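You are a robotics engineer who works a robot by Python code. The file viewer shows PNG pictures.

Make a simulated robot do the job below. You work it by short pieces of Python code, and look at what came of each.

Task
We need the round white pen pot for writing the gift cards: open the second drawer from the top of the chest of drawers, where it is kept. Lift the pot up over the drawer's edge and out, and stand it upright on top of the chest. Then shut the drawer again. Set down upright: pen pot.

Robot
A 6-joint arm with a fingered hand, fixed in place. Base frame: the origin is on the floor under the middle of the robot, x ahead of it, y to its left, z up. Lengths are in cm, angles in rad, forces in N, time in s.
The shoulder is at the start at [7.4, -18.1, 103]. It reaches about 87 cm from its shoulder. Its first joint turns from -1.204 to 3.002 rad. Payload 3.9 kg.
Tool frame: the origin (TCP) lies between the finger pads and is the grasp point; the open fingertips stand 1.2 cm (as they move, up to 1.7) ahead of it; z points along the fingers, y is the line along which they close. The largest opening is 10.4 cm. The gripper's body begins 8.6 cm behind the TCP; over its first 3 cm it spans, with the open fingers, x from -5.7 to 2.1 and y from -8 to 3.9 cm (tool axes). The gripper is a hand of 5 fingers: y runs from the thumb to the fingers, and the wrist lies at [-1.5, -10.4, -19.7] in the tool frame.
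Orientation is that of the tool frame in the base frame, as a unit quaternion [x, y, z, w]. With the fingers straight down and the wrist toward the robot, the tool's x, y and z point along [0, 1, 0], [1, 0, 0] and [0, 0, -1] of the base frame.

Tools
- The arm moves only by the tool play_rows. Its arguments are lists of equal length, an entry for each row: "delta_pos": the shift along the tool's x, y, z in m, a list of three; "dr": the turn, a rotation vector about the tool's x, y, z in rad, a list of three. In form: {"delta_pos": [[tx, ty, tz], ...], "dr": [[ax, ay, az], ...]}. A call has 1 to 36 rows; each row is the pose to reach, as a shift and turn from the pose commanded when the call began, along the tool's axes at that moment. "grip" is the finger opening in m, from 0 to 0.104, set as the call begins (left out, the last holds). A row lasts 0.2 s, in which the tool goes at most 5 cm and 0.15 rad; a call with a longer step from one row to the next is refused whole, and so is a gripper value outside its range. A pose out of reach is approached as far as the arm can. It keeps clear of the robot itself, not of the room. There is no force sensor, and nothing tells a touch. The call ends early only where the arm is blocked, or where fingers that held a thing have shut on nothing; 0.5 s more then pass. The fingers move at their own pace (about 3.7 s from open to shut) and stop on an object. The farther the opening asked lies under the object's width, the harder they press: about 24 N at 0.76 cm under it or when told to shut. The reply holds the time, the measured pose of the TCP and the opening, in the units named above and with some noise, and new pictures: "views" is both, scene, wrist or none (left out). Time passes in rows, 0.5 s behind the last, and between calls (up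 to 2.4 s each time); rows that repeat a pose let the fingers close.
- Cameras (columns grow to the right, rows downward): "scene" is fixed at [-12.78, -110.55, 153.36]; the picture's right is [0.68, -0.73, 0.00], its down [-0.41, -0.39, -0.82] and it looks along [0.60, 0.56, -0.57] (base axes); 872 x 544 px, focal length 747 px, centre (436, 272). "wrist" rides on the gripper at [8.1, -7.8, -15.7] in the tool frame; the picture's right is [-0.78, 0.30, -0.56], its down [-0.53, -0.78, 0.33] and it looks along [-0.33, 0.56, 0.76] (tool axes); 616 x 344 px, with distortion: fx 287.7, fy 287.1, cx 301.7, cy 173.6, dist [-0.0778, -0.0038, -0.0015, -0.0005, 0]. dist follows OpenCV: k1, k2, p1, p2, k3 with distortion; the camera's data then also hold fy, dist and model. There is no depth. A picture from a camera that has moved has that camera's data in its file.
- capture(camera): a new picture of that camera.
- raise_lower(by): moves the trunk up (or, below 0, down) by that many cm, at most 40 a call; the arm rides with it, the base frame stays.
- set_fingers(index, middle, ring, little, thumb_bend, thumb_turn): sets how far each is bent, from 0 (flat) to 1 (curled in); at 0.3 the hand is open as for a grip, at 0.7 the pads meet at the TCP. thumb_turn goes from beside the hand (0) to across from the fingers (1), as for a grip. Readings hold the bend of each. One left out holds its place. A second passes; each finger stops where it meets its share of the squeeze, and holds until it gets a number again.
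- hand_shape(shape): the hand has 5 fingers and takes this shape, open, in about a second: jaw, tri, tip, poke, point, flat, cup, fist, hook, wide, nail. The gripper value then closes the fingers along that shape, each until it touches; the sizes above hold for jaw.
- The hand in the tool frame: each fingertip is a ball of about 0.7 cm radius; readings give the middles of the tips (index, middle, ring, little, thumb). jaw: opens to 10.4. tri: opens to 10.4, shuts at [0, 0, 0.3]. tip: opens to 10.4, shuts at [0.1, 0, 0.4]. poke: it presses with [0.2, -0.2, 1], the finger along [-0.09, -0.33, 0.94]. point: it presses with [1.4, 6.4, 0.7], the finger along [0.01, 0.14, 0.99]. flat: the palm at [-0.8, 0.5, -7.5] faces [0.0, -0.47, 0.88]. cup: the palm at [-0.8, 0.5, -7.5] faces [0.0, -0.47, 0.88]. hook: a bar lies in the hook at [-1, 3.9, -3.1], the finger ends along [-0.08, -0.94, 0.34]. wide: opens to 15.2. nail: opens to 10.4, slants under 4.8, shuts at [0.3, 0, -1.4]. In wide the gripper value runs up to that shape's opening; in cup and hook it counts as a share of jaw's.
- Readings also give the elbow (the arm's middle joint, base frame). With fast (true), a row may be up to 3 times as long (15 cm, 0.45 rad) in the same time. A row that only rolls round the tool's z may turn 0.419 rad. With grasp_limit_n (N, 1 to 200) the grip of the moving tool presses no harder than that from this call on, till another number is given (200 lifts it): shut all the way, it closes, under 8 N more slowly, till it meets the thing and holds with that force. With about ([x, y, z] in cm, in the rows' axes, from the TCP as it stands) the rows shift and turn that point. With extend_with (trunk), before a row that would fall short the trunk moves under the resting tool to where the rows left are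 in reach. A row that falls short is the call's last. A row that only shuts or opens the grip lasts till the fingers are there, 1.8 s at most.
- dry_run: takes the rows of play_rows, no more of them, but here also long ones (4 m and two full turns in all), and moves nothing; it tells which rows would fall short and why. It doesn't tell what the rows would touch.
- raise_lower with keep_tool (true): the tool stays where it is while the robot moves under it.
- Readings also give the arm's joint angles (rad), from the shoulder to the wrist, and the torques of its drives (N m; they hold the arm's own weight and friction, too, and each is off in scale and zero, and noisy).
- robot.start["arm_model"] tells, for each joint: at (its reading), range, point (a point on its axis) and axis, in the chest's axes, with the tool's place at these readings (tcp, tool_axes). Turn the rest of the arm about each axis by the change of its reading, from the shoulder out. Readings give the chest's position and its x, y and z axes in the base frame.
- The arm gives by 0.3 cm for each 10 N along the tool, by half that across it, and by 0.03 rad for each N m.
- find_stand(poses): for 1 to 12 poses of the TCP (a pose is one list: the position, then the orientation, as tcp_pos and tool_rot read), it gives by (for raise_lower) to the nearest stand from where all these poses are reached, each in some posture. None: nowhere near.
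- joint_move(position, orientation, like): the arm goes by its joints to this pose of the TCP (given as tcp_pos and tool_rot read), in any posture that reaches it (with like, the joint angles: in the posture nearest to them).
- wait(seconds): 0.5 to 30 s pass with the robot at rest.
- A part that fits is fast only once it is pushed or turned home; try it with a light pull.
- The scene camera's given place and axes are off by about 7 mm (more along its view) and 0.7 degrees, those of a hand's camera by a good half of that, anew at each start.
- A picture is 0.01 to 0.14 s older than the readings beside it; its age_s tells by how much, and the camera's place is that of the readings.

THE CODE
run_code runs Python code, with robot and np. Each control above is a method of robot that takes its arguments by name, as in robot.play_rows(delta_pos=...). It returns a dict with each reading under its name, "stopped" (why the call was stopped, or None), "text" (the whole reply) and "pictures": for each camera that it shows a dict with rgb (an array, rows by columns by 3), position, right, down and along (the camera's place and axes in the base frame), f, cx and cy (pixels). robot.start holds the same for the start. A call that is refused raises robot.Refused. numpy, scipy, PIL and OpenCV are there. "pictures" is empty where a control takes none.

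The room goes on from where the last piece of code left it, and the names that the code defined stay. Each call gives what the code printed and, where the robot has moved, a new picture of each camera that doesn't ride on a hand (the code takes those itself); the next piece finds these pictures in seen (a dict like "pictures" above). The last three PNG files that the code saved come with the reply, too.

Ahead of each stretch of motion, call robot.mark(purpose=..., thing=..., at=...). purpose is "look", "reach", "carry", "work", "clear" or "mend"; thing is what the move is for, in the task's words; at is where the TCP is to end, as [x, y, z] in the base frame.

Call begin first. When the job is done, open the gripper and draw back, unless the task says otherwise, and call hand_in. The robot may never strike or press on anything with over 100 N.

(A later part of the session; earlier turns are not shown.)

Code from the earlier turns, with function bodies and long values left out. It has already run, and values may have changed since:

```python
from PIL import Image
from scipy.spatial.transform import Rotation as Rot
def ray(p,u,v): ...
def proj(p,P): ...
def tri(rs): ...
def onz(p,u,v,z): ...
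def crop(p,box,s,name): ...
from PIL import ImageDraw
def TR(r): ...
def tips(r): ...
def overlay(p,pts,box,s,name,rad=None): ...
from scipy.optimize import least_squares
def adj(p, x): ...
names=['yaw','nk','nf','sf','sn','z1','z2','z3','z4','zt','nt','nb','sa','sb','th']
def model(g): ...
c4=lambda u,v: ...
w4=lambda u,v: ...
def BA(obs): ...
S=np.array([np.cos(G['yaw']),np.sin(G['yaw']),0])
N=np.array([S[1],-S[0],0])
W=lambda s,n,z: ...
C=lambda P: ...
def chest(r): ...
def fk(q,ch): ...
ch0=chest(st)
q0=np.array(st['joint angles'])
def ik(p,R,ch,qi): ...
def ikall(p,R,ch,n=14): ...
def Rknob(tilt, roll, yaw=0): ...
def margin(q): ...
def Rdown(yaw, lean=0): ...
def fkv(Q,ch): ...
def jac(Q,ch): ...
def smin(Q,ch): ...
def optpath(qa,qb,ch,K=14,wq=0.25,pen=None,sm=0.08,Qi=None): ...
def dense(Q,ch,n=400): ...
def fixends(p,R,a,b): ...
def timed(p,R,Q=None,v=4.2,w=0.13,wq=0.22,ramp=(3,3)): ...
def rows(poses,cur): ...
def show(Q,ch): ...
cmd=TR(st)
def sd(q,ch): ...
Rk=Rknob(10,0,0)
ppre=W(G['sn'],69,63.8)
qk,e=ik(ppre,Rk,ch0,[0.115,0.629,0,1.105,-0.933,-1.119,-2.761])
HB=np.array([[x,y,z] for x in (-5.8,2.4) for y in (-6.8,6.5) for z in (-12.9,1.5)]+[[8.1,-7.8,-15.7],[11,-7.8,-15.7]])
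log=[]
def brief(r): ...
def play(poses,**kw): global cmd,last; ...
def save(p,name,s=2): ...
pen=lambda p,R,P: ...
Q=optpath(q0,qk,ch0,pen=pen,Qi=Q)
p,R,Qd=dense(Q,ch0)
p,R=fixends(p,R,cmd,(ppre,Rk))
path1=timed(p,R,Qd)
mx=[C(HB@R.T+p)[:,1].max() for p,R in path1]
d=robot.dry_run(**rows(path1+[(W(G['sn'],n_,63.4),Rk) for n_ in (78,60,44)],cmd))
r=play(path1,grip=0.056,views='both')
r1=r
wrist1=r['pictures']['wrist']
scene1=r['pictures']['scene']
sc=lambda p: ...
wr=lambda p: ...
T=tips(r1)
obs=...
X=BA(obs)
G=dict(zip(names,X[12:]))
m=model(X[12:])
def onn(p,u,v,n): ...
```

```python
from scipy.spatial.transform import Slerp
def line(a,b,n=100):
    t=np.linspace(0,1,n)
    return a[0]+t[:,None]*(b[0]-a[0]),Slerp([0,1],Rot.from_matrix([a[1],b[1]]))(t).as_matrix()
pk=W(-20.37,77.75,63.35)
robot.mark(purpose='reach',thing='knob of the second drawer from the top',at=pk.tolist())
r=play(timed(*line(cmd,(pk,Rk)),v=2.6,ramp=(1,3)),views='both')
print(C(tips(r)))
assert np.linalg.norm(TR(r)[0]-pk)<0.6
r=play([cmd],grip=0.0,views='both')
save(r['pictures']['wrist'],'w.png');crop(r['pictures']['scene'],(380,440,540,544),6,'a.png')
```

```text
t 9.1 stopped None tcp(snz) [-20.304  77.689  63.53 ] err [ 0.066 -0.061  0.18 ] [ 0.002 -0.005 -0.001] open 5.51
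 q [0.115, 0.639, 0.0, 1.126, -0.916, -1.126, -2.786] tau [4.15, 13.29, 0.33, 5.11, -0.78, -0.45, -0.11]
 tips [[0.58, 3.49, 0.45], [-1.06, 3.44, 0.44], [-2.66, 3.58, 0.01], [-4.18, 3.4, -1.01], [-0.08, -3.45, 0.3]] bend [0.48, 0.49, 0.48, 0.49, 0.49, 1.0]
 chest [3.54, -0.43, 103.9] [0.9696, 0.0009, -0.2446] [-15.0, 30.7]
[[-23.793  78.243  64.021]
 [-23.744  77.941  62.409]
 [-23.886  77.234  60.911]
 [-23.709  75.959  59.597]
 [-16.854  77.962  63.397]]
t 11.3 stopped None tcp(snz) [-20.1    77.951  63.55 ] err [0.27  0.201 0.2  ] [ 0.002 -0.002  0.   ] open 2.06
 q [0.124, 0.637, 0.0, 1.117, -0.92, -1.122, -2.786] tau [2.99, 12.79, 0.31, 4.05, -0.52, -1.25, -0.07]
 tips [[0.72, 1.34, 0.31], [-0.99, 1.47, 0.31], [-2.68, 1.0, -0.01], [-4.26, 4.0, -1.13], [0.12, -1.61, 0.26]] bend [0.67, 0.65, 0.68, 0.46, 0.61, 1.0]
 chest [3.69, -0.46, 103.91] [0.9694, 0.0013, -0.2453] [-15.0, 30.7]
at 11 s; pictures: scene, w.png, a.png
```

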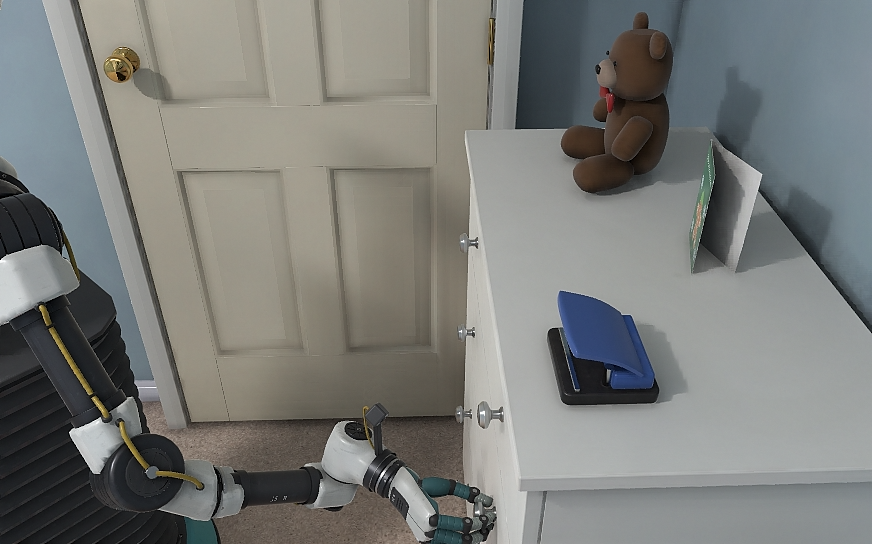

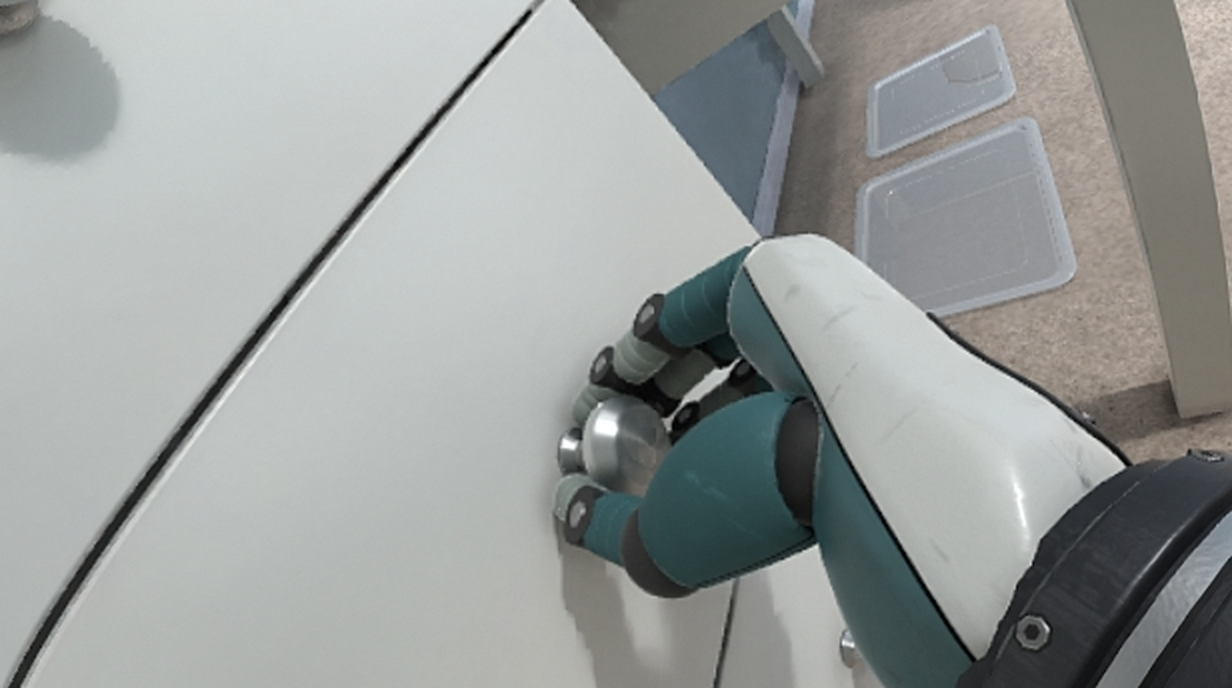

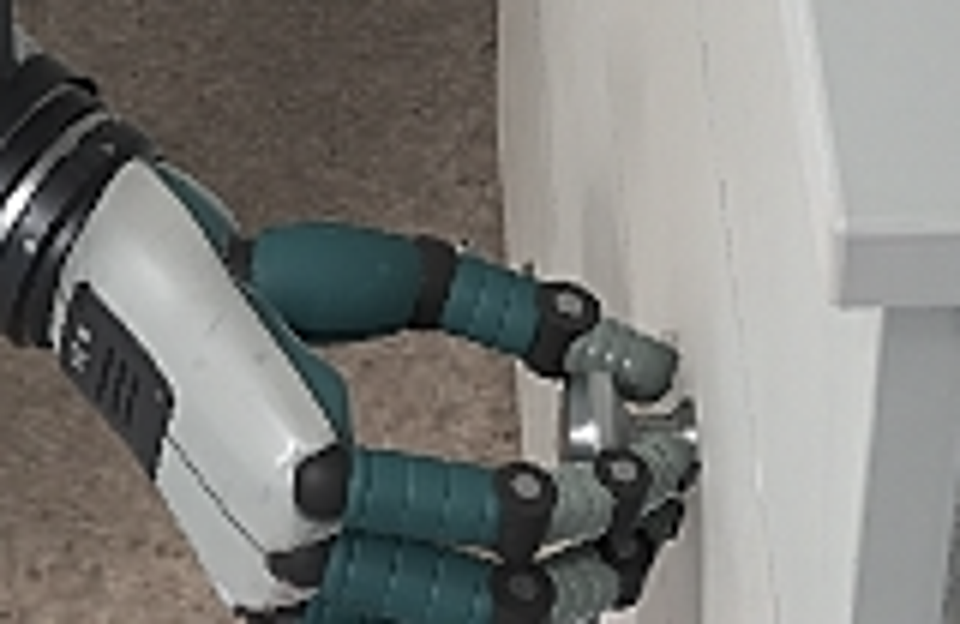

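```python
po=pk-25*N
robot.mark(purpose='work',thing='second drawer from the top',at=po.tolist())
r=play(timed(*line(cmd,(po,Rk)),v=2.0,ramp=(4,4)),views='both')
r2=r;wrist2=r['pictures']['wrist'];scene2=r['pictures']['scene']
save(wrist2,'w.png');save(scene2,'s.png')
```

```text
t 15.1 stopped None tcp(snz) [-20.207  52.877  63.61 ] err [0.163 0.127 0.26 ] [-0.001 -0.004  0.003] open 1.84
 q [-0.497, 0.407, 0.0, 1.784, -1.124, -1.468, -2.71] tau [-5.07, 4.13, 0.55, 5.72, -1.11, -1.39, -0.07]
 tips [[0.64, 1.23, 0.26], [-1.11, 1.38, 0.3], [-2.68, 1.0, -0.01], [-4.25, 4.09, -1.14], [0.04, -1.78, 0.23]] bend [0.67, 0.65, 0.68, 0.45, 0.61, 1.0]
 chest [3.61, -0.43, 103.78] [0.9698, 0.0007, -0.2441] [-15.0, 30.7]
at 15 s; pictures: scene, w.png, s.png
```

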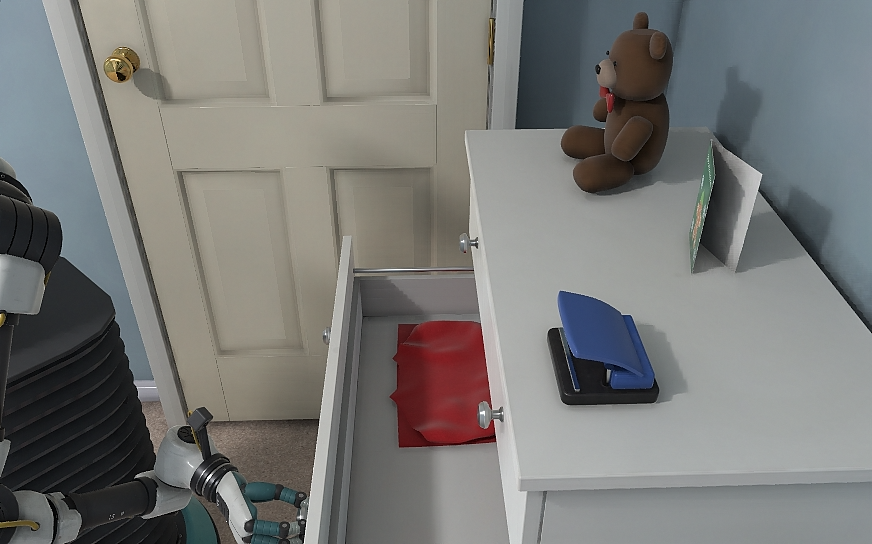

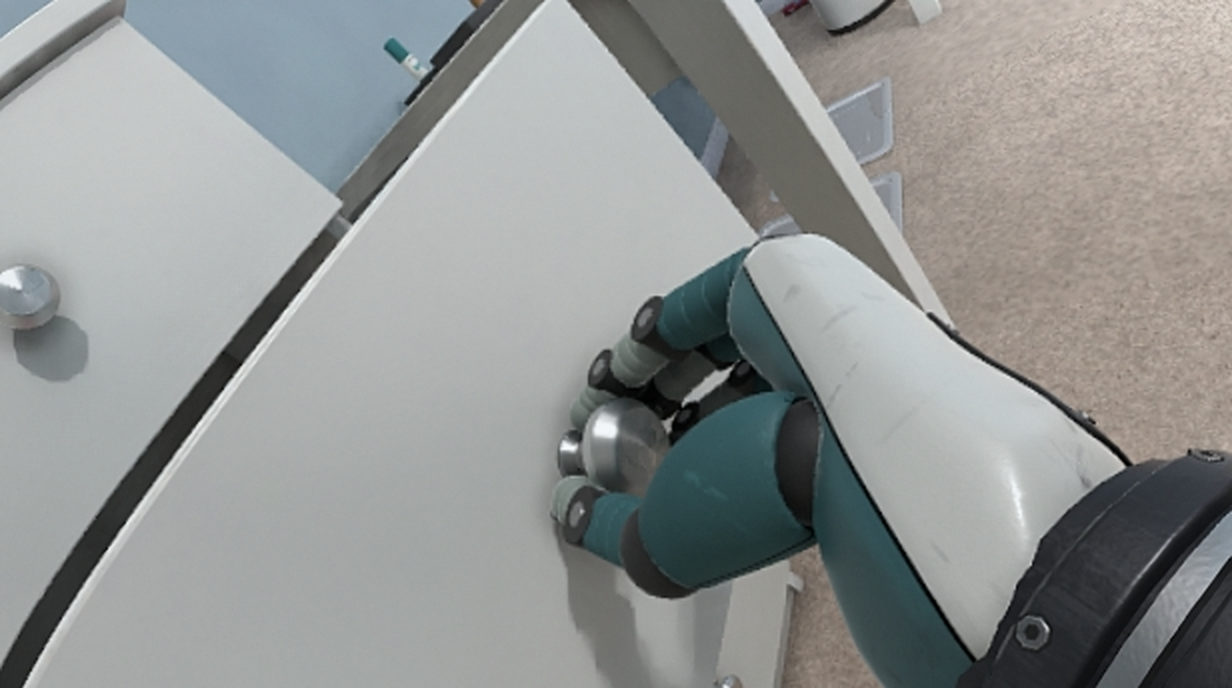

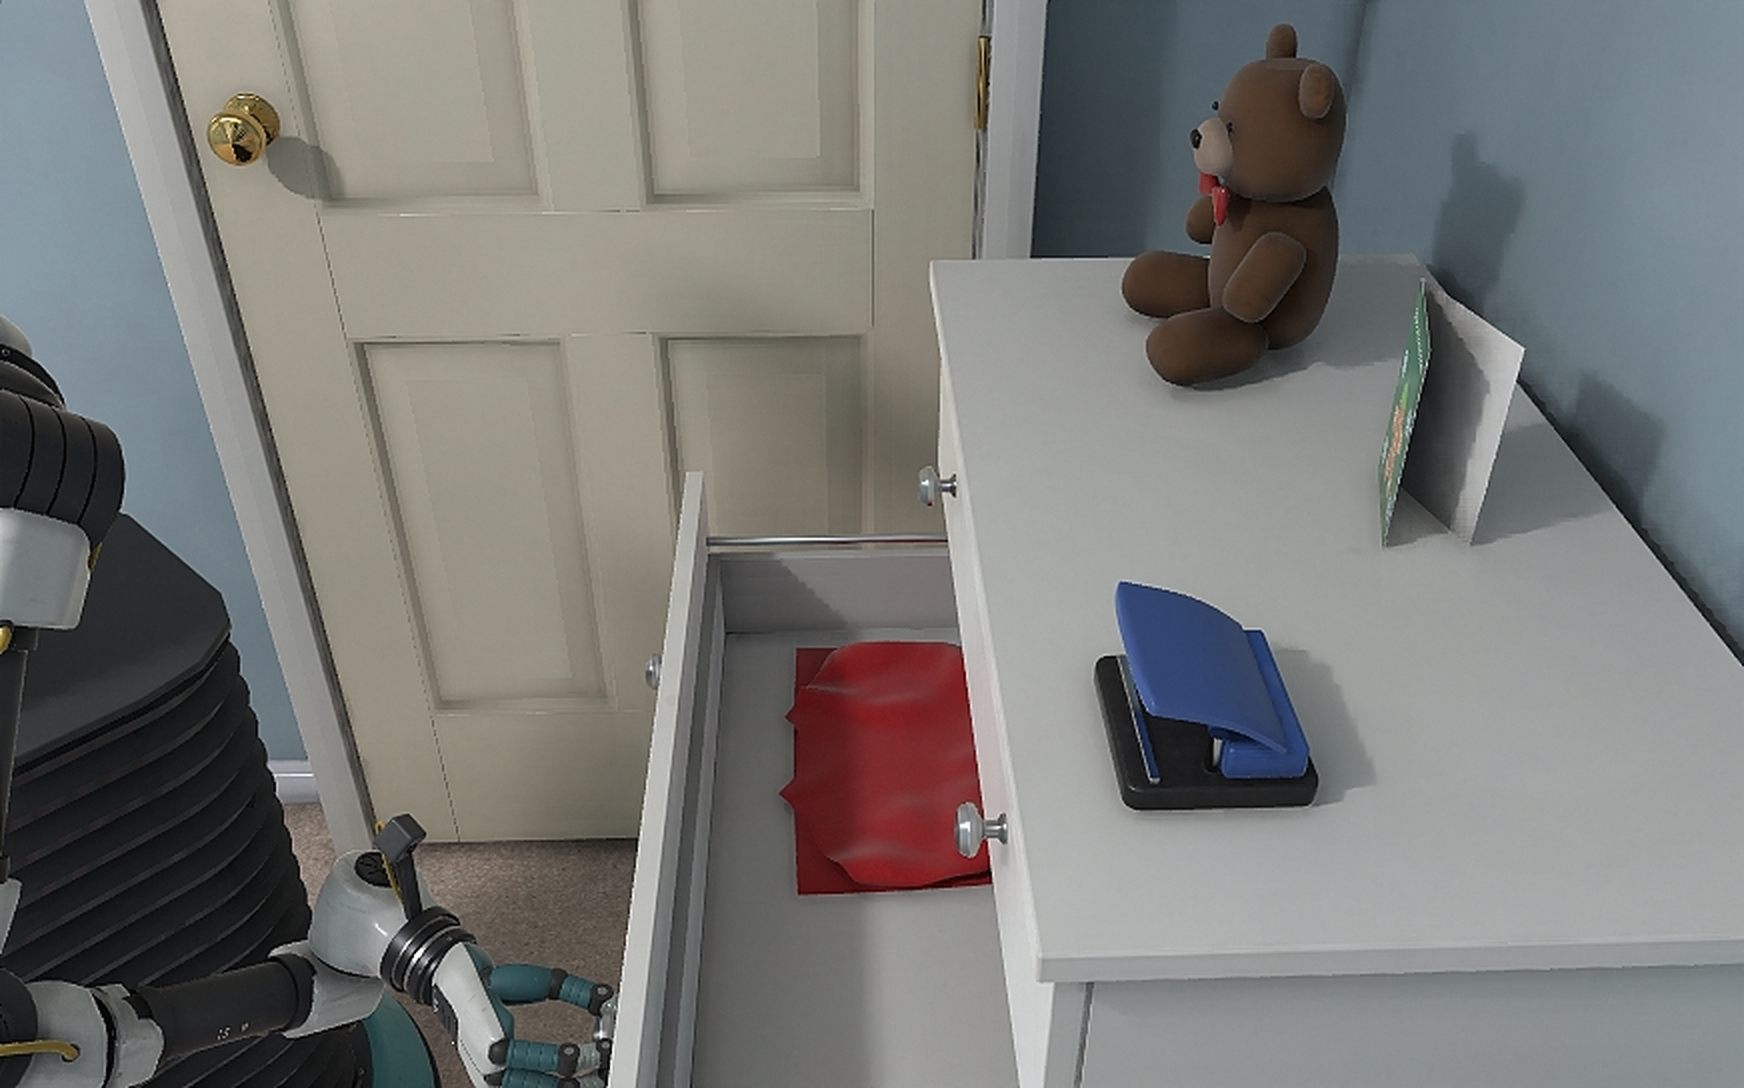

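```python
print([C(onz(sc(scene2),u,543,z)) for u in (350,500) for z in (56,66)])
po=pk-30*N
robot.mark(purpose='work',thing='second drawer from the top',at=po.tolist())
r=play(timed(*line(cmd,(po,Rk)),v=1.1,ramp=(1,1)),views='both')
r3=r;wrist3=r['pictures']['wrist'];scene3=r['pictures']['scene']
save(wrist3,'w.png');crop(scene3,(240,220,560,544),4,'s.png')
```

```text
[array([-19.429,  58.026,  56.   ]), array([-26.442,  59.135,  66.   ]), array([-20.156,  80.246,  56.   ]), array([-27.094,  79.056,  66.   ])]
t 16.7 stopped None tcp(snz) [-20.089  47.962  63.59 ] err [0.281 0.212 0.24 ] [-0.    -0.002  0.004] open 1.81
 q [-0.588, 0.298, 0.0, 1.836, -1.237, -1.459, -2.674] tau [-7.37, 2.35, 0.41, 4.79, -0.65, -1.78, 0.0]
 tips [[0.64, 1.23, 0.26], [-1.11, 1.38, 0.3], [-2.68, 1.0, -0.01], [-4.25, 4.09, -1.14], [0.04, -1.78, 0.23]] bend [0.67, 0.65, 0.68, 0.45, 0.61, 1.0]
 chest [3.48, -0.25, 103.97] [0.9698, 0.0007, -0.2441] [-15.0, 30.7]
at 17 s; pictures: scene, w.png, s.png
```

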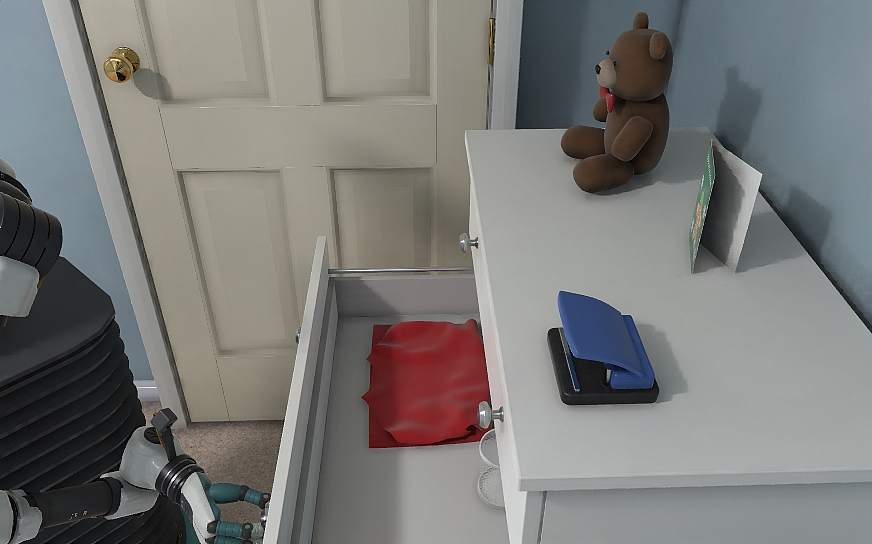

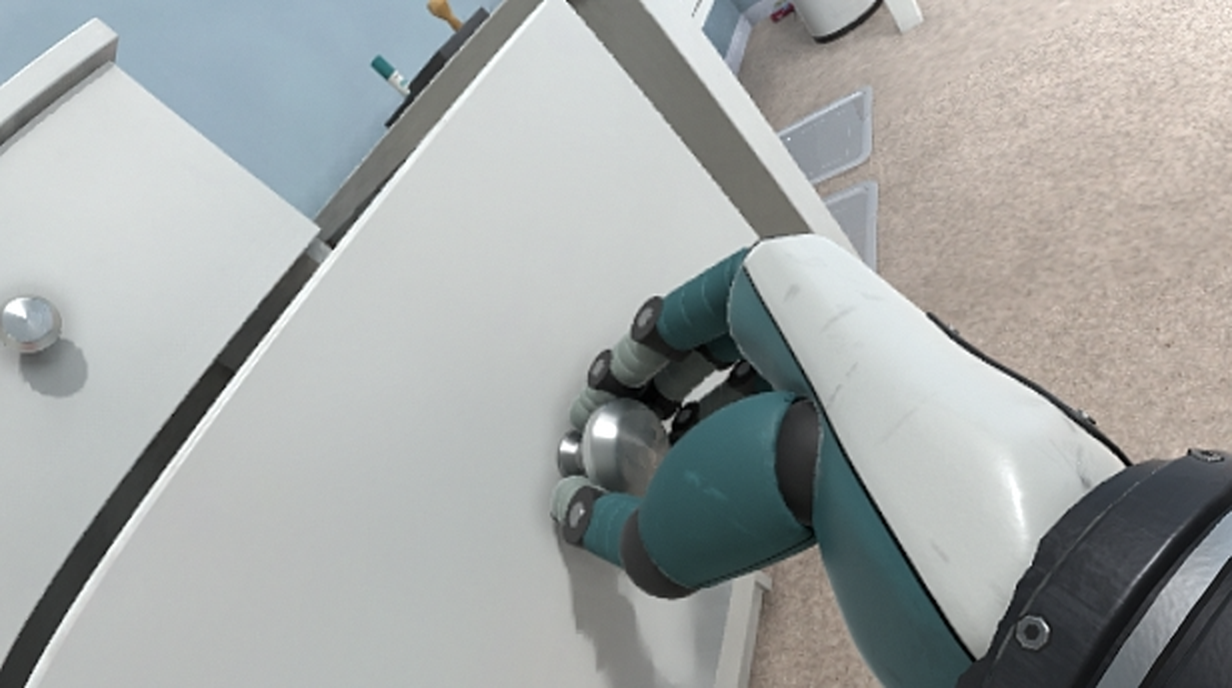

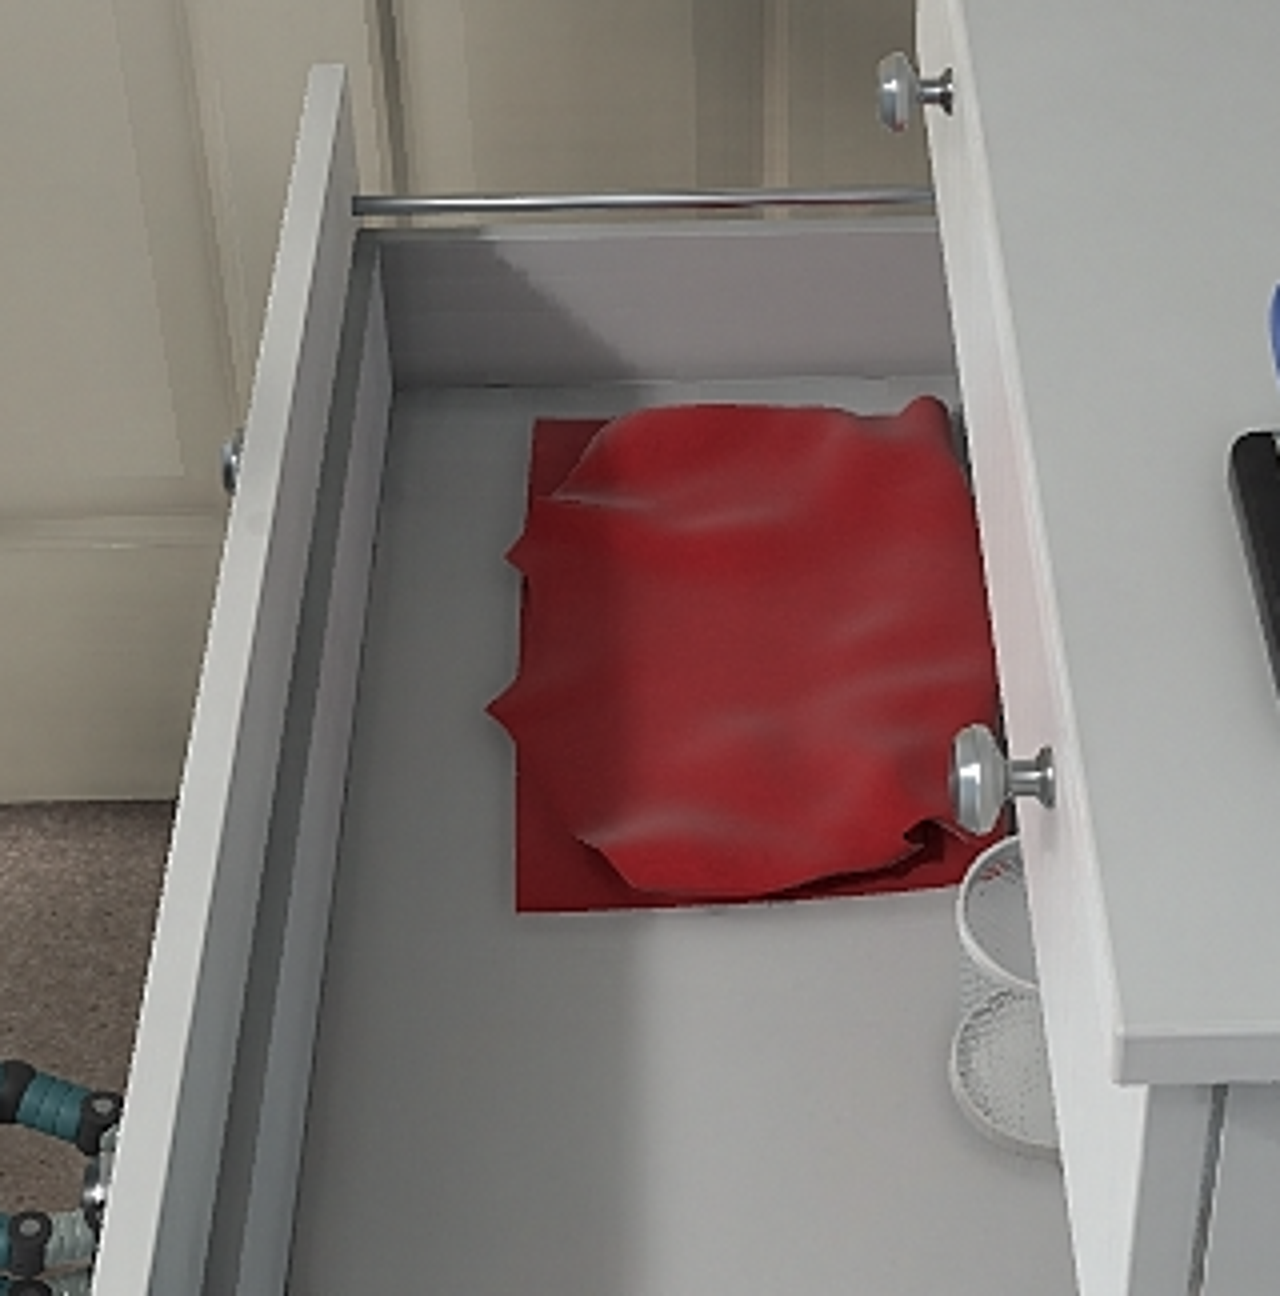

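```python
def ons(p,u,v,s):
    o,d=ray(p,u,v);return o+d*(s-o@S)/(d@S)
s3=sc(scene3);c3=lambda u,v:(240+u/4,220+v/4)
print('front top',C(onz(s3,*c3(312,66),73.6)),C(onz(s3,*c3(345,66),73.6)))
for s_ in (34,35,36): print(s_,'floor corner',C(ons(s3,*c3(397,388),s_)),'side top',C(ons(s3,*c3(382,240),s_)))
for z in (55,56,57): print(z,'floor edge',C(onz(s3,*c3(397,388),z)),C(onz(s3,*c3(288,1290),z)),'pot bottom left',C(onz(s3,*c3(950,1065),z)))
for z in (64,65,66,67): print(z,C(onz(s3,*c3(955,908),z)))
ns=np.arange(46,34,-1.)
print(robot.dry_run(**rows([(W(-20.37,n_,63.35),Rk) for n_ in ns],cmd))['text'])
qs=[np.array(r['joint angles'])]
for n_ in ns: qs.append(ik(W(-20.37,n_,63.35),Rk,ch0,qs[-1])[0])
show(np.array(qs),ch0)
```

```text
front top [37.778 49.377 73.6  ] [37.723 51.001 73.6  ]
34 floor corner [34.    52.518 56.281] side top [34.    52.485 65.688]
35 floor corner [35.    52.384 55.486] side top [35.    52.351 64.971]
36 floor corner [36.    52.25  54.691] side top [36.    52.217 64.254]
55 floor edge [35.612 52.302 55.   ] [-18.455  52.216  55.   ] pot bottom left [-8.889 77.807 55.   ]
56 floor edge [34.354 52.47  56.   ] [-19.16   52.386  56.   ] pot bottom left [-9.691 77.714 56.   ]
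57 floor edge [33.096 52.639 57.   ] [-19.864  52.555  57.   ] pot bottom left [-10.493  77.622  57.   ]
64 [-8.646 77.743 64.   ]
65 [-9.533 77.641 65.   ]
66 [-10.419  77.54   66.   ]
67 [-11.305  77.438  67.   ]
would fall short: row 8, 9, 10, 11, 12 (row 8: the arm would meet the robot's body; short by 0.4 cm and 0.0 rad; no clear posture reaches the last pose from here; it does with the tool turned by [0.07, -0.07, 0.524] rad about the base axes; with extend_with the robot looks for a place from which the rows are in reach)
fingertips at the last pose, as now bent (base frame): [[9.8, -40.2, 64.1], [9.4, -40.1, 62.3], [9.3, -39.4, 60.8], [6.1, -40.6, 59.4], [11.8, -37.9, 63.5]]
[-0.59  0.3   1.84 -1.24 -1.46 -2.67] tcp [-20.  48.  64.] wr [-10.  28.  66.] el [-30.  10.  80.] -0.423
[-0.62  0.26  1.83 -1.28 -1.45 -2.64] tcp [-20.  46.  63.] wr [-10.  26.  65.] el [-29.   8.  80.] -0.426
[-0.64  0.24  1.84 -1.3  -1.44 -2.63] tcp [-20.  45.  63.] wr [-10.  25.  65.] el [-29.   7.  80.] -0.428
[-0.66  0.22  1.84 -1.33 -1.44 -2.62] tcp [-20.  44.  63.] wr [-10.  24.  65.] el [-29.   6.  81.] -0.43
[-0.67  0.19  1.85 -1.36 -1.43 -2.61] tcp [-20.  43.  63.] wr [-10.  23.  65.] el [-29.   5.  81.] -0.432
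[-0.69  0.17  1.85 -1.38 -1.43 -2.6 ] tcp [-20.  42.  63.] wr [-10.  22.  65.] el [-29.   4.  81.] -0.433
[-0.71  0.14  1.85 -1.41 -1.42 -2.58] tcp [-20.  41.  63.] wr [-10.  21.  65.] el [-28.   4.  82.] -0.434
[-0.73  0.12  1.86 -1.44 -1.41 -2.57] tcp [-20.  40.  63.] wr [-10.  20.  65.] el [-28.   3.  82.] -0.435
[-0.74  0.09  1.86 -1.46 -1.4  -2.55] tcp [-20.  39.  63.] wr [-10.  19.  65.] el [-28.   2.  82.] -0.436
[-0.76  0.07  1.86 -1.49 -1.4  -2.54] tcp [-20.  38.  63.] wr [-10.  18.  65.] el [-28.   1.  83.] -0.437
[-0.78  0.04  1.86 -1.52 -1.39 -2.52] tcp [-20.  37.  63.] wr [-10.  17.  65.] el [-27.   0.  83.] -0.438
[-0.8   0.02  1.86 -1.55 -1.38 -2.5 ] tcp [-20.  36.  63.] wr [-10.  16.  65.] el [-27.  -1.  84.] -0.438
[-0.81 -0.01  1.85 -1.57 -1.38 -2.48] tcp [-20.  35.  63.] wr [-10.  15.  65.] el [-27.  -2.  84.] -0.439
at 17 s; pictures: scene
```

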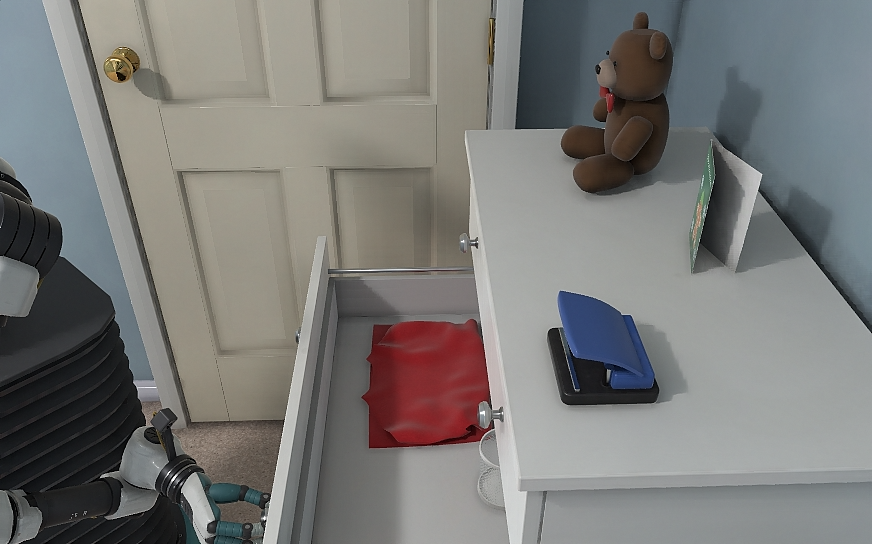

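```python
robot.mark(purpose='work',thing='second drawer from the top',at=(pk-37.5*N).tolist())
for out in (32.5,35,37.5):
    r=play(timed(*line(cmd,(pk-out*N,Rk)),v=0.9,ramp=(0,0)),views='both')
    if C(TR(r)[0]-cmd[0])[1]>0.5 or r['stopped']: break
r3=r;wrist3=r['pictures']['wrist'];scene3=r['pictures']['scene']
save(wrist3,'w.png');crop(scene3,(400,390,540,544),7,'s.png')
```

```text
t 17.6 stopped None tcp(snz) [-20.174  45.41   63.45 ] err [0.196 0.16  0.1  ] [-0.    -0.002  0.004] open 1.81
 q [-0.634, 0.239, 0.0, 1.854, -1.3, -1.447, -2.653] tau [-7.53, 2.49, 0.49, 5.25, -0.57, -1.9, 0.08]
 tips [[0.64, 1.23, 0.26], [-1.11, 1.38, 0.3], [-2.68, 1.0, -0.01], [-4.25, 4.09, -1.14], [0.04, -1.78, 0.23]] bend [0.68, 0.65, 0.68, 0.45, 0.61, 1.0]
 chest [3.46, -0.23, 103.97] [0.9698, 0.0007, -0.2439] [-15.0, 30.7]
t 18.5 stopped None tcp(snz) [-20.163  43.578  63.64 ] err [0.207 0.828 0.29 ] [ 0.005 -0.     0.004] open 1.8
 q [-0.67, 0.19, 0.0, 1.866, -1.358, -1.431, -2.627] tau [-11.15, -2.37, 0.38, 4.07, -0.22, -2.21, 0.05]
 tips [[0.64, 1.23, 0.26], [-1.14, 1.41, 0.45], [-2.68, 1.0, -0.01], [-4.25, 4.09, -1.14], [0.02, -1.74, 0.2]] bend [0.67, 0.65, 0.68, 0.45, 0.61, 1.0]
 chest [3.75, -0.38, 103.81] [0.9696, 0.0012, -0.2447] [-15.0, 30.7]
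at 18 s; pictures: scene, w.png, s.png
```

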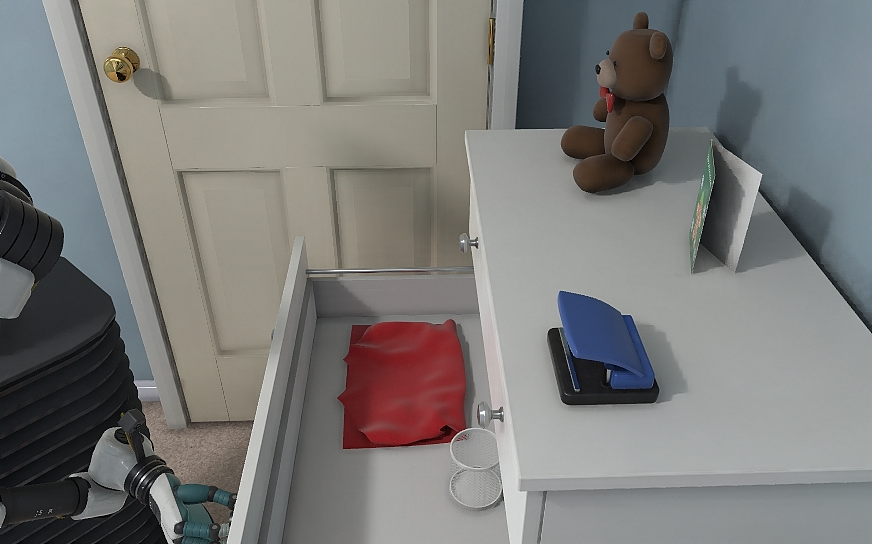

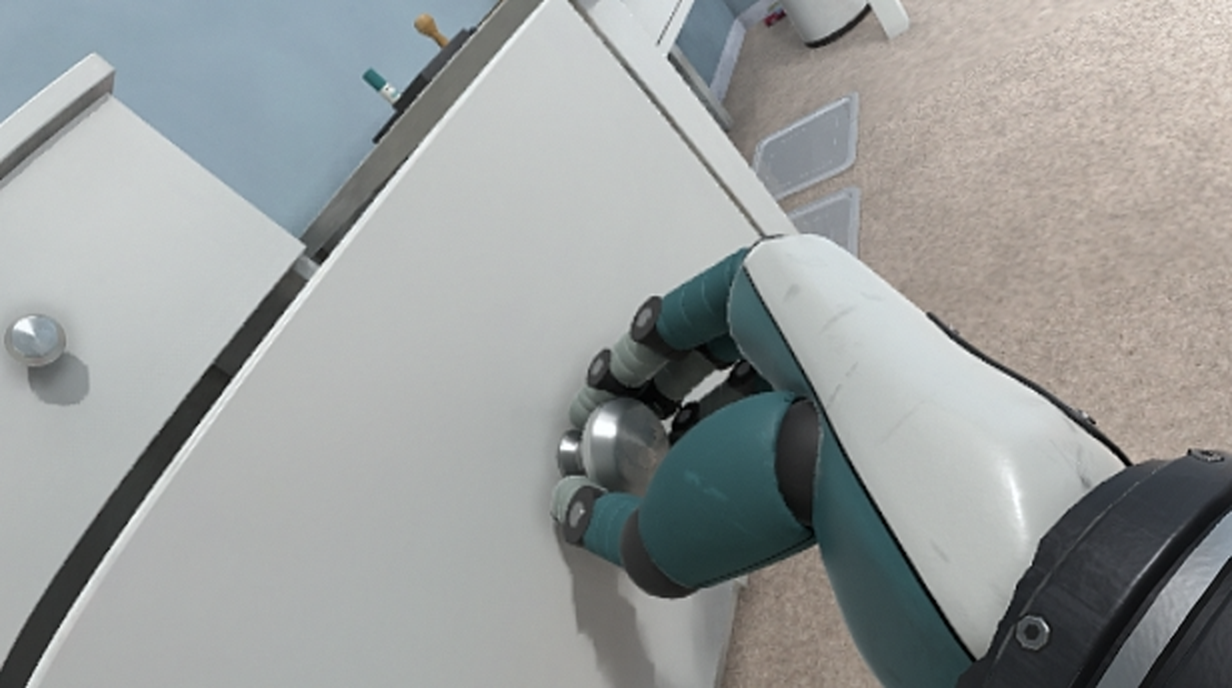

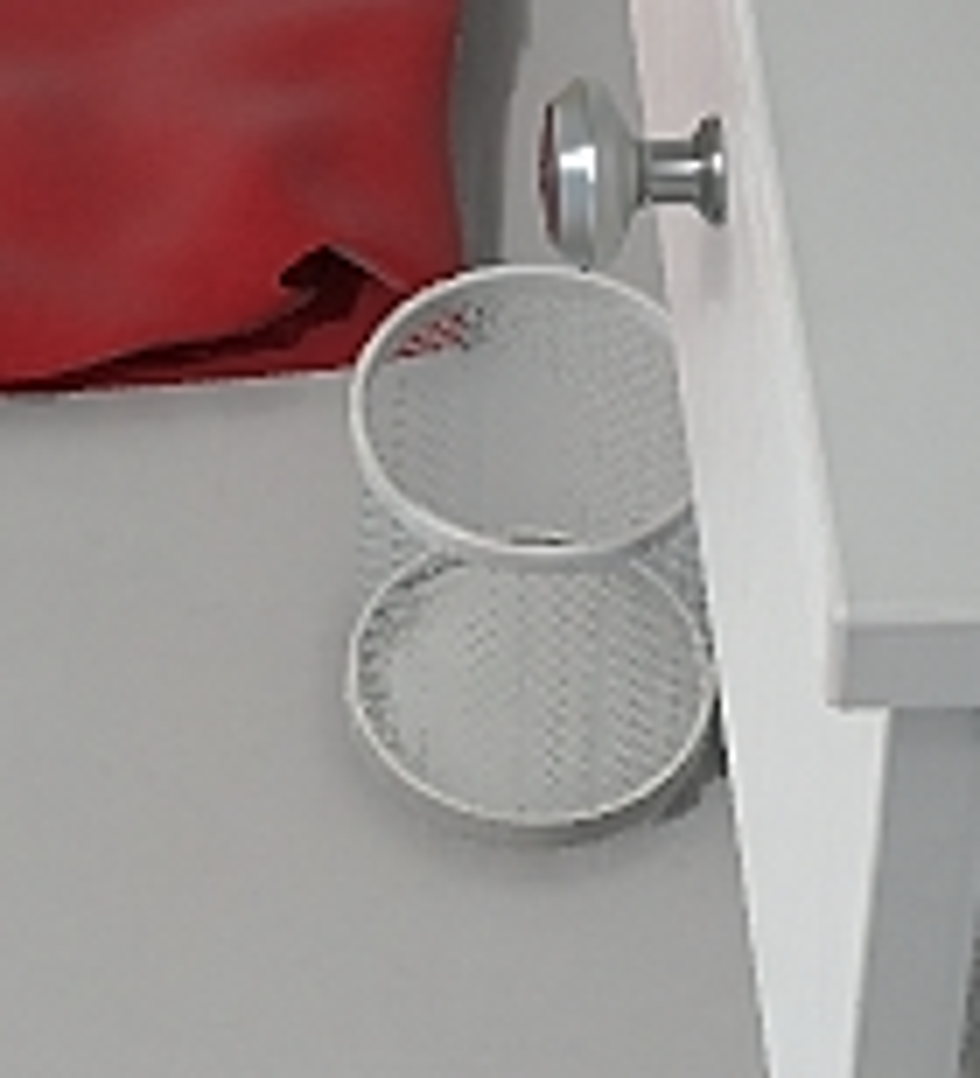

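```python
s3=sc(scene3);c7=lambda u,v:np.array((400+u/7,390+v/7))
rim=[c7(*a) for a in [(356,410),(375,345),(430,295),(530,270),(620,290),(660,315),(375,470),(430,522),(540,552),(620,543),(685,503)]]
bot=[c7(*a) for a in [(351,680),(372,612),(425,566),(380,752),(450,806),(535,822),(620,803),(685,750),(712,680),(690,612),(645,570)]]
def fitc(P):
    s=least_squares(lambda x:np.linalg.norm(P[:,:2]-x[:2],axis=1)-x[2],[*P[:,:2].mean(0),4]);return s.x,np.abs(s.fun).max()
for z in (55.2,55.7,56.2): print('bot',z,fitc(np.array([C(onz(s3,*a,z)) for a in bot])))
for z in (64,64.5,65,65.5): print('rim',z,fitc(np.array([C(onz(s3,*a,z)) for a in rim])))
zt=G['zt']
for k,uv in dict(punch1=(548,333),punch2=(564,405),punch3=(659,403),punch4=(634,325),foot1=(592,192),foot2=(575,158),card1=(692,273),card2=(735,272),card3=(701,243)).items(): print(k,C(onz(s3,*uv,zt)))
HS=np.array([[-1.5,-7.2,-15.3,3.7],[-1.5,-5.5,-13,3.6],[-0.3,-3,-10.5,2.6],[-3,-3,-10.5,2.6],[0.2,0,-8.6,2.2],[-3.6,0,-8.6,2.2],[0.5,2.3,-6.8,1.7],[-4,2.3,-6.8,1.7],
 [0.6,4.8,-3.2,1.1],[-2.8,4.8,-3.2,1.1],[-4.4,4.6,-4,1.1],[0.6,5.8,0.3,0.8],[-1.1,5.9,0.3,0.8],[-2.8,5.9,0,0.8],[-4.3,5.7,-1.9,0.8],[0,-5.9,0.2,0.85],[0,-5.3,-2.5,1.1],[0,-4.6,-6.5,1.8],[8.6,-8.3,-16.5,2.6],[5,-8,-16,2]])
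def spheres(Q,ch):
    p,R,P,A=fkv(Q,ch)
    F=P[:,4]+20.6*A[:,4]
    L=[(P[:,3],5.8),(P[:,3]-5*A[:,3],5.8),((P[:,3]+P[:,2])/2,4.5),(P[:,4],4.3),(P[:,4]+4*A[:,4],4),(P[:,4]+8*A[:,4],3),(P[:,4]+11*A[:,4],2.8),(P[:,4]+14*A[:,4],2.8),(P[:,4]+17*A[:,4],3.2),(F,3.8),(P[:,5],4.6),(P[:,4]-4*A[:,4],5)]
    c=np.concatenate([np.stack([a for a,b in L],1),np.einsum('kij,mj->kmi',R,HS[:,:3])+p[:,None]],1)
    return c,np.r_[[b for a,b in L],HS[:,3]]
c,rad=spheres(np.array(r1['joint angles']),chest(r1))
pp=sc(scene1);im=Image.fromarray(pp['rgb']).crop((0,300,500,544)).resize((1500,732),Image.BICUBIC);d=ImageDraw.Draw(im)
for P,a in zip(c[0],rad):
    u,v=(proj(pp,P)-(0,300))*3;rr=a*pp['f']/((P-pp['position'])@pp['along'])*3;d.ellipse([u-rr,v-rr,u+rr,v+rr],outline=(255,0,0))
im.save('a.png')
for r_ in log: print(C(fk(np.array(r_['joint angles']),ch0)[0]-TR(r_)[0]))
```

```text
bot 55.2 (array([-9.067, 77.536,  4.08 ]), np.float64(0.14284443337462172))
bot 55.7 (array([-9.468, 77.491,  4.059]), np.float64(0.14211140505752473))
bot 56.2 (array([-9.869, 77.446,  4.038]), np.float64(0.14137837686386945))
rim 64 (array([-8.914, 77.432,  4.025]), np.float64(0.07122047988735503))
rim 64.5 (array([-9.355, 77.383,  4.003]), np.float64(0.07081871463675427))
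rim 65 (array([-9.797, 77.334,  3.98 ]), np.float64(0.07041694952256883))
rim 65.5 (array([-10.239,  77.285,   3.957]), np.float64(0.07001518431861964))
punch1 [-18.419  84.341  94.833]
punch2 [-30.423  84.203  94.833]
punch3 [-30.464  94.455  94.833]
punch4 [-17.258  95.051  94.833]
foot1 [15.89  96.648 94.833]
foot2 [27.829 96.15  94.833]
card1 [ -6.621 105.534  94.833]
card2 [ -6.585 111.367  94.833]
card3 [  0.641 109.108  94.833]
[ 0.315 -0.251  0.438]
[ 0.183 -0.382  0.392]
[ 0.079 -0.457  0.375]
[ 0.298 -0.128  0.293]
[ 0.107 -0.244  0.185]
[ 0.15  -0.22   0.299]
[ 0.292 -0.337  0.224]
at 18 s; pictures: a.png
```

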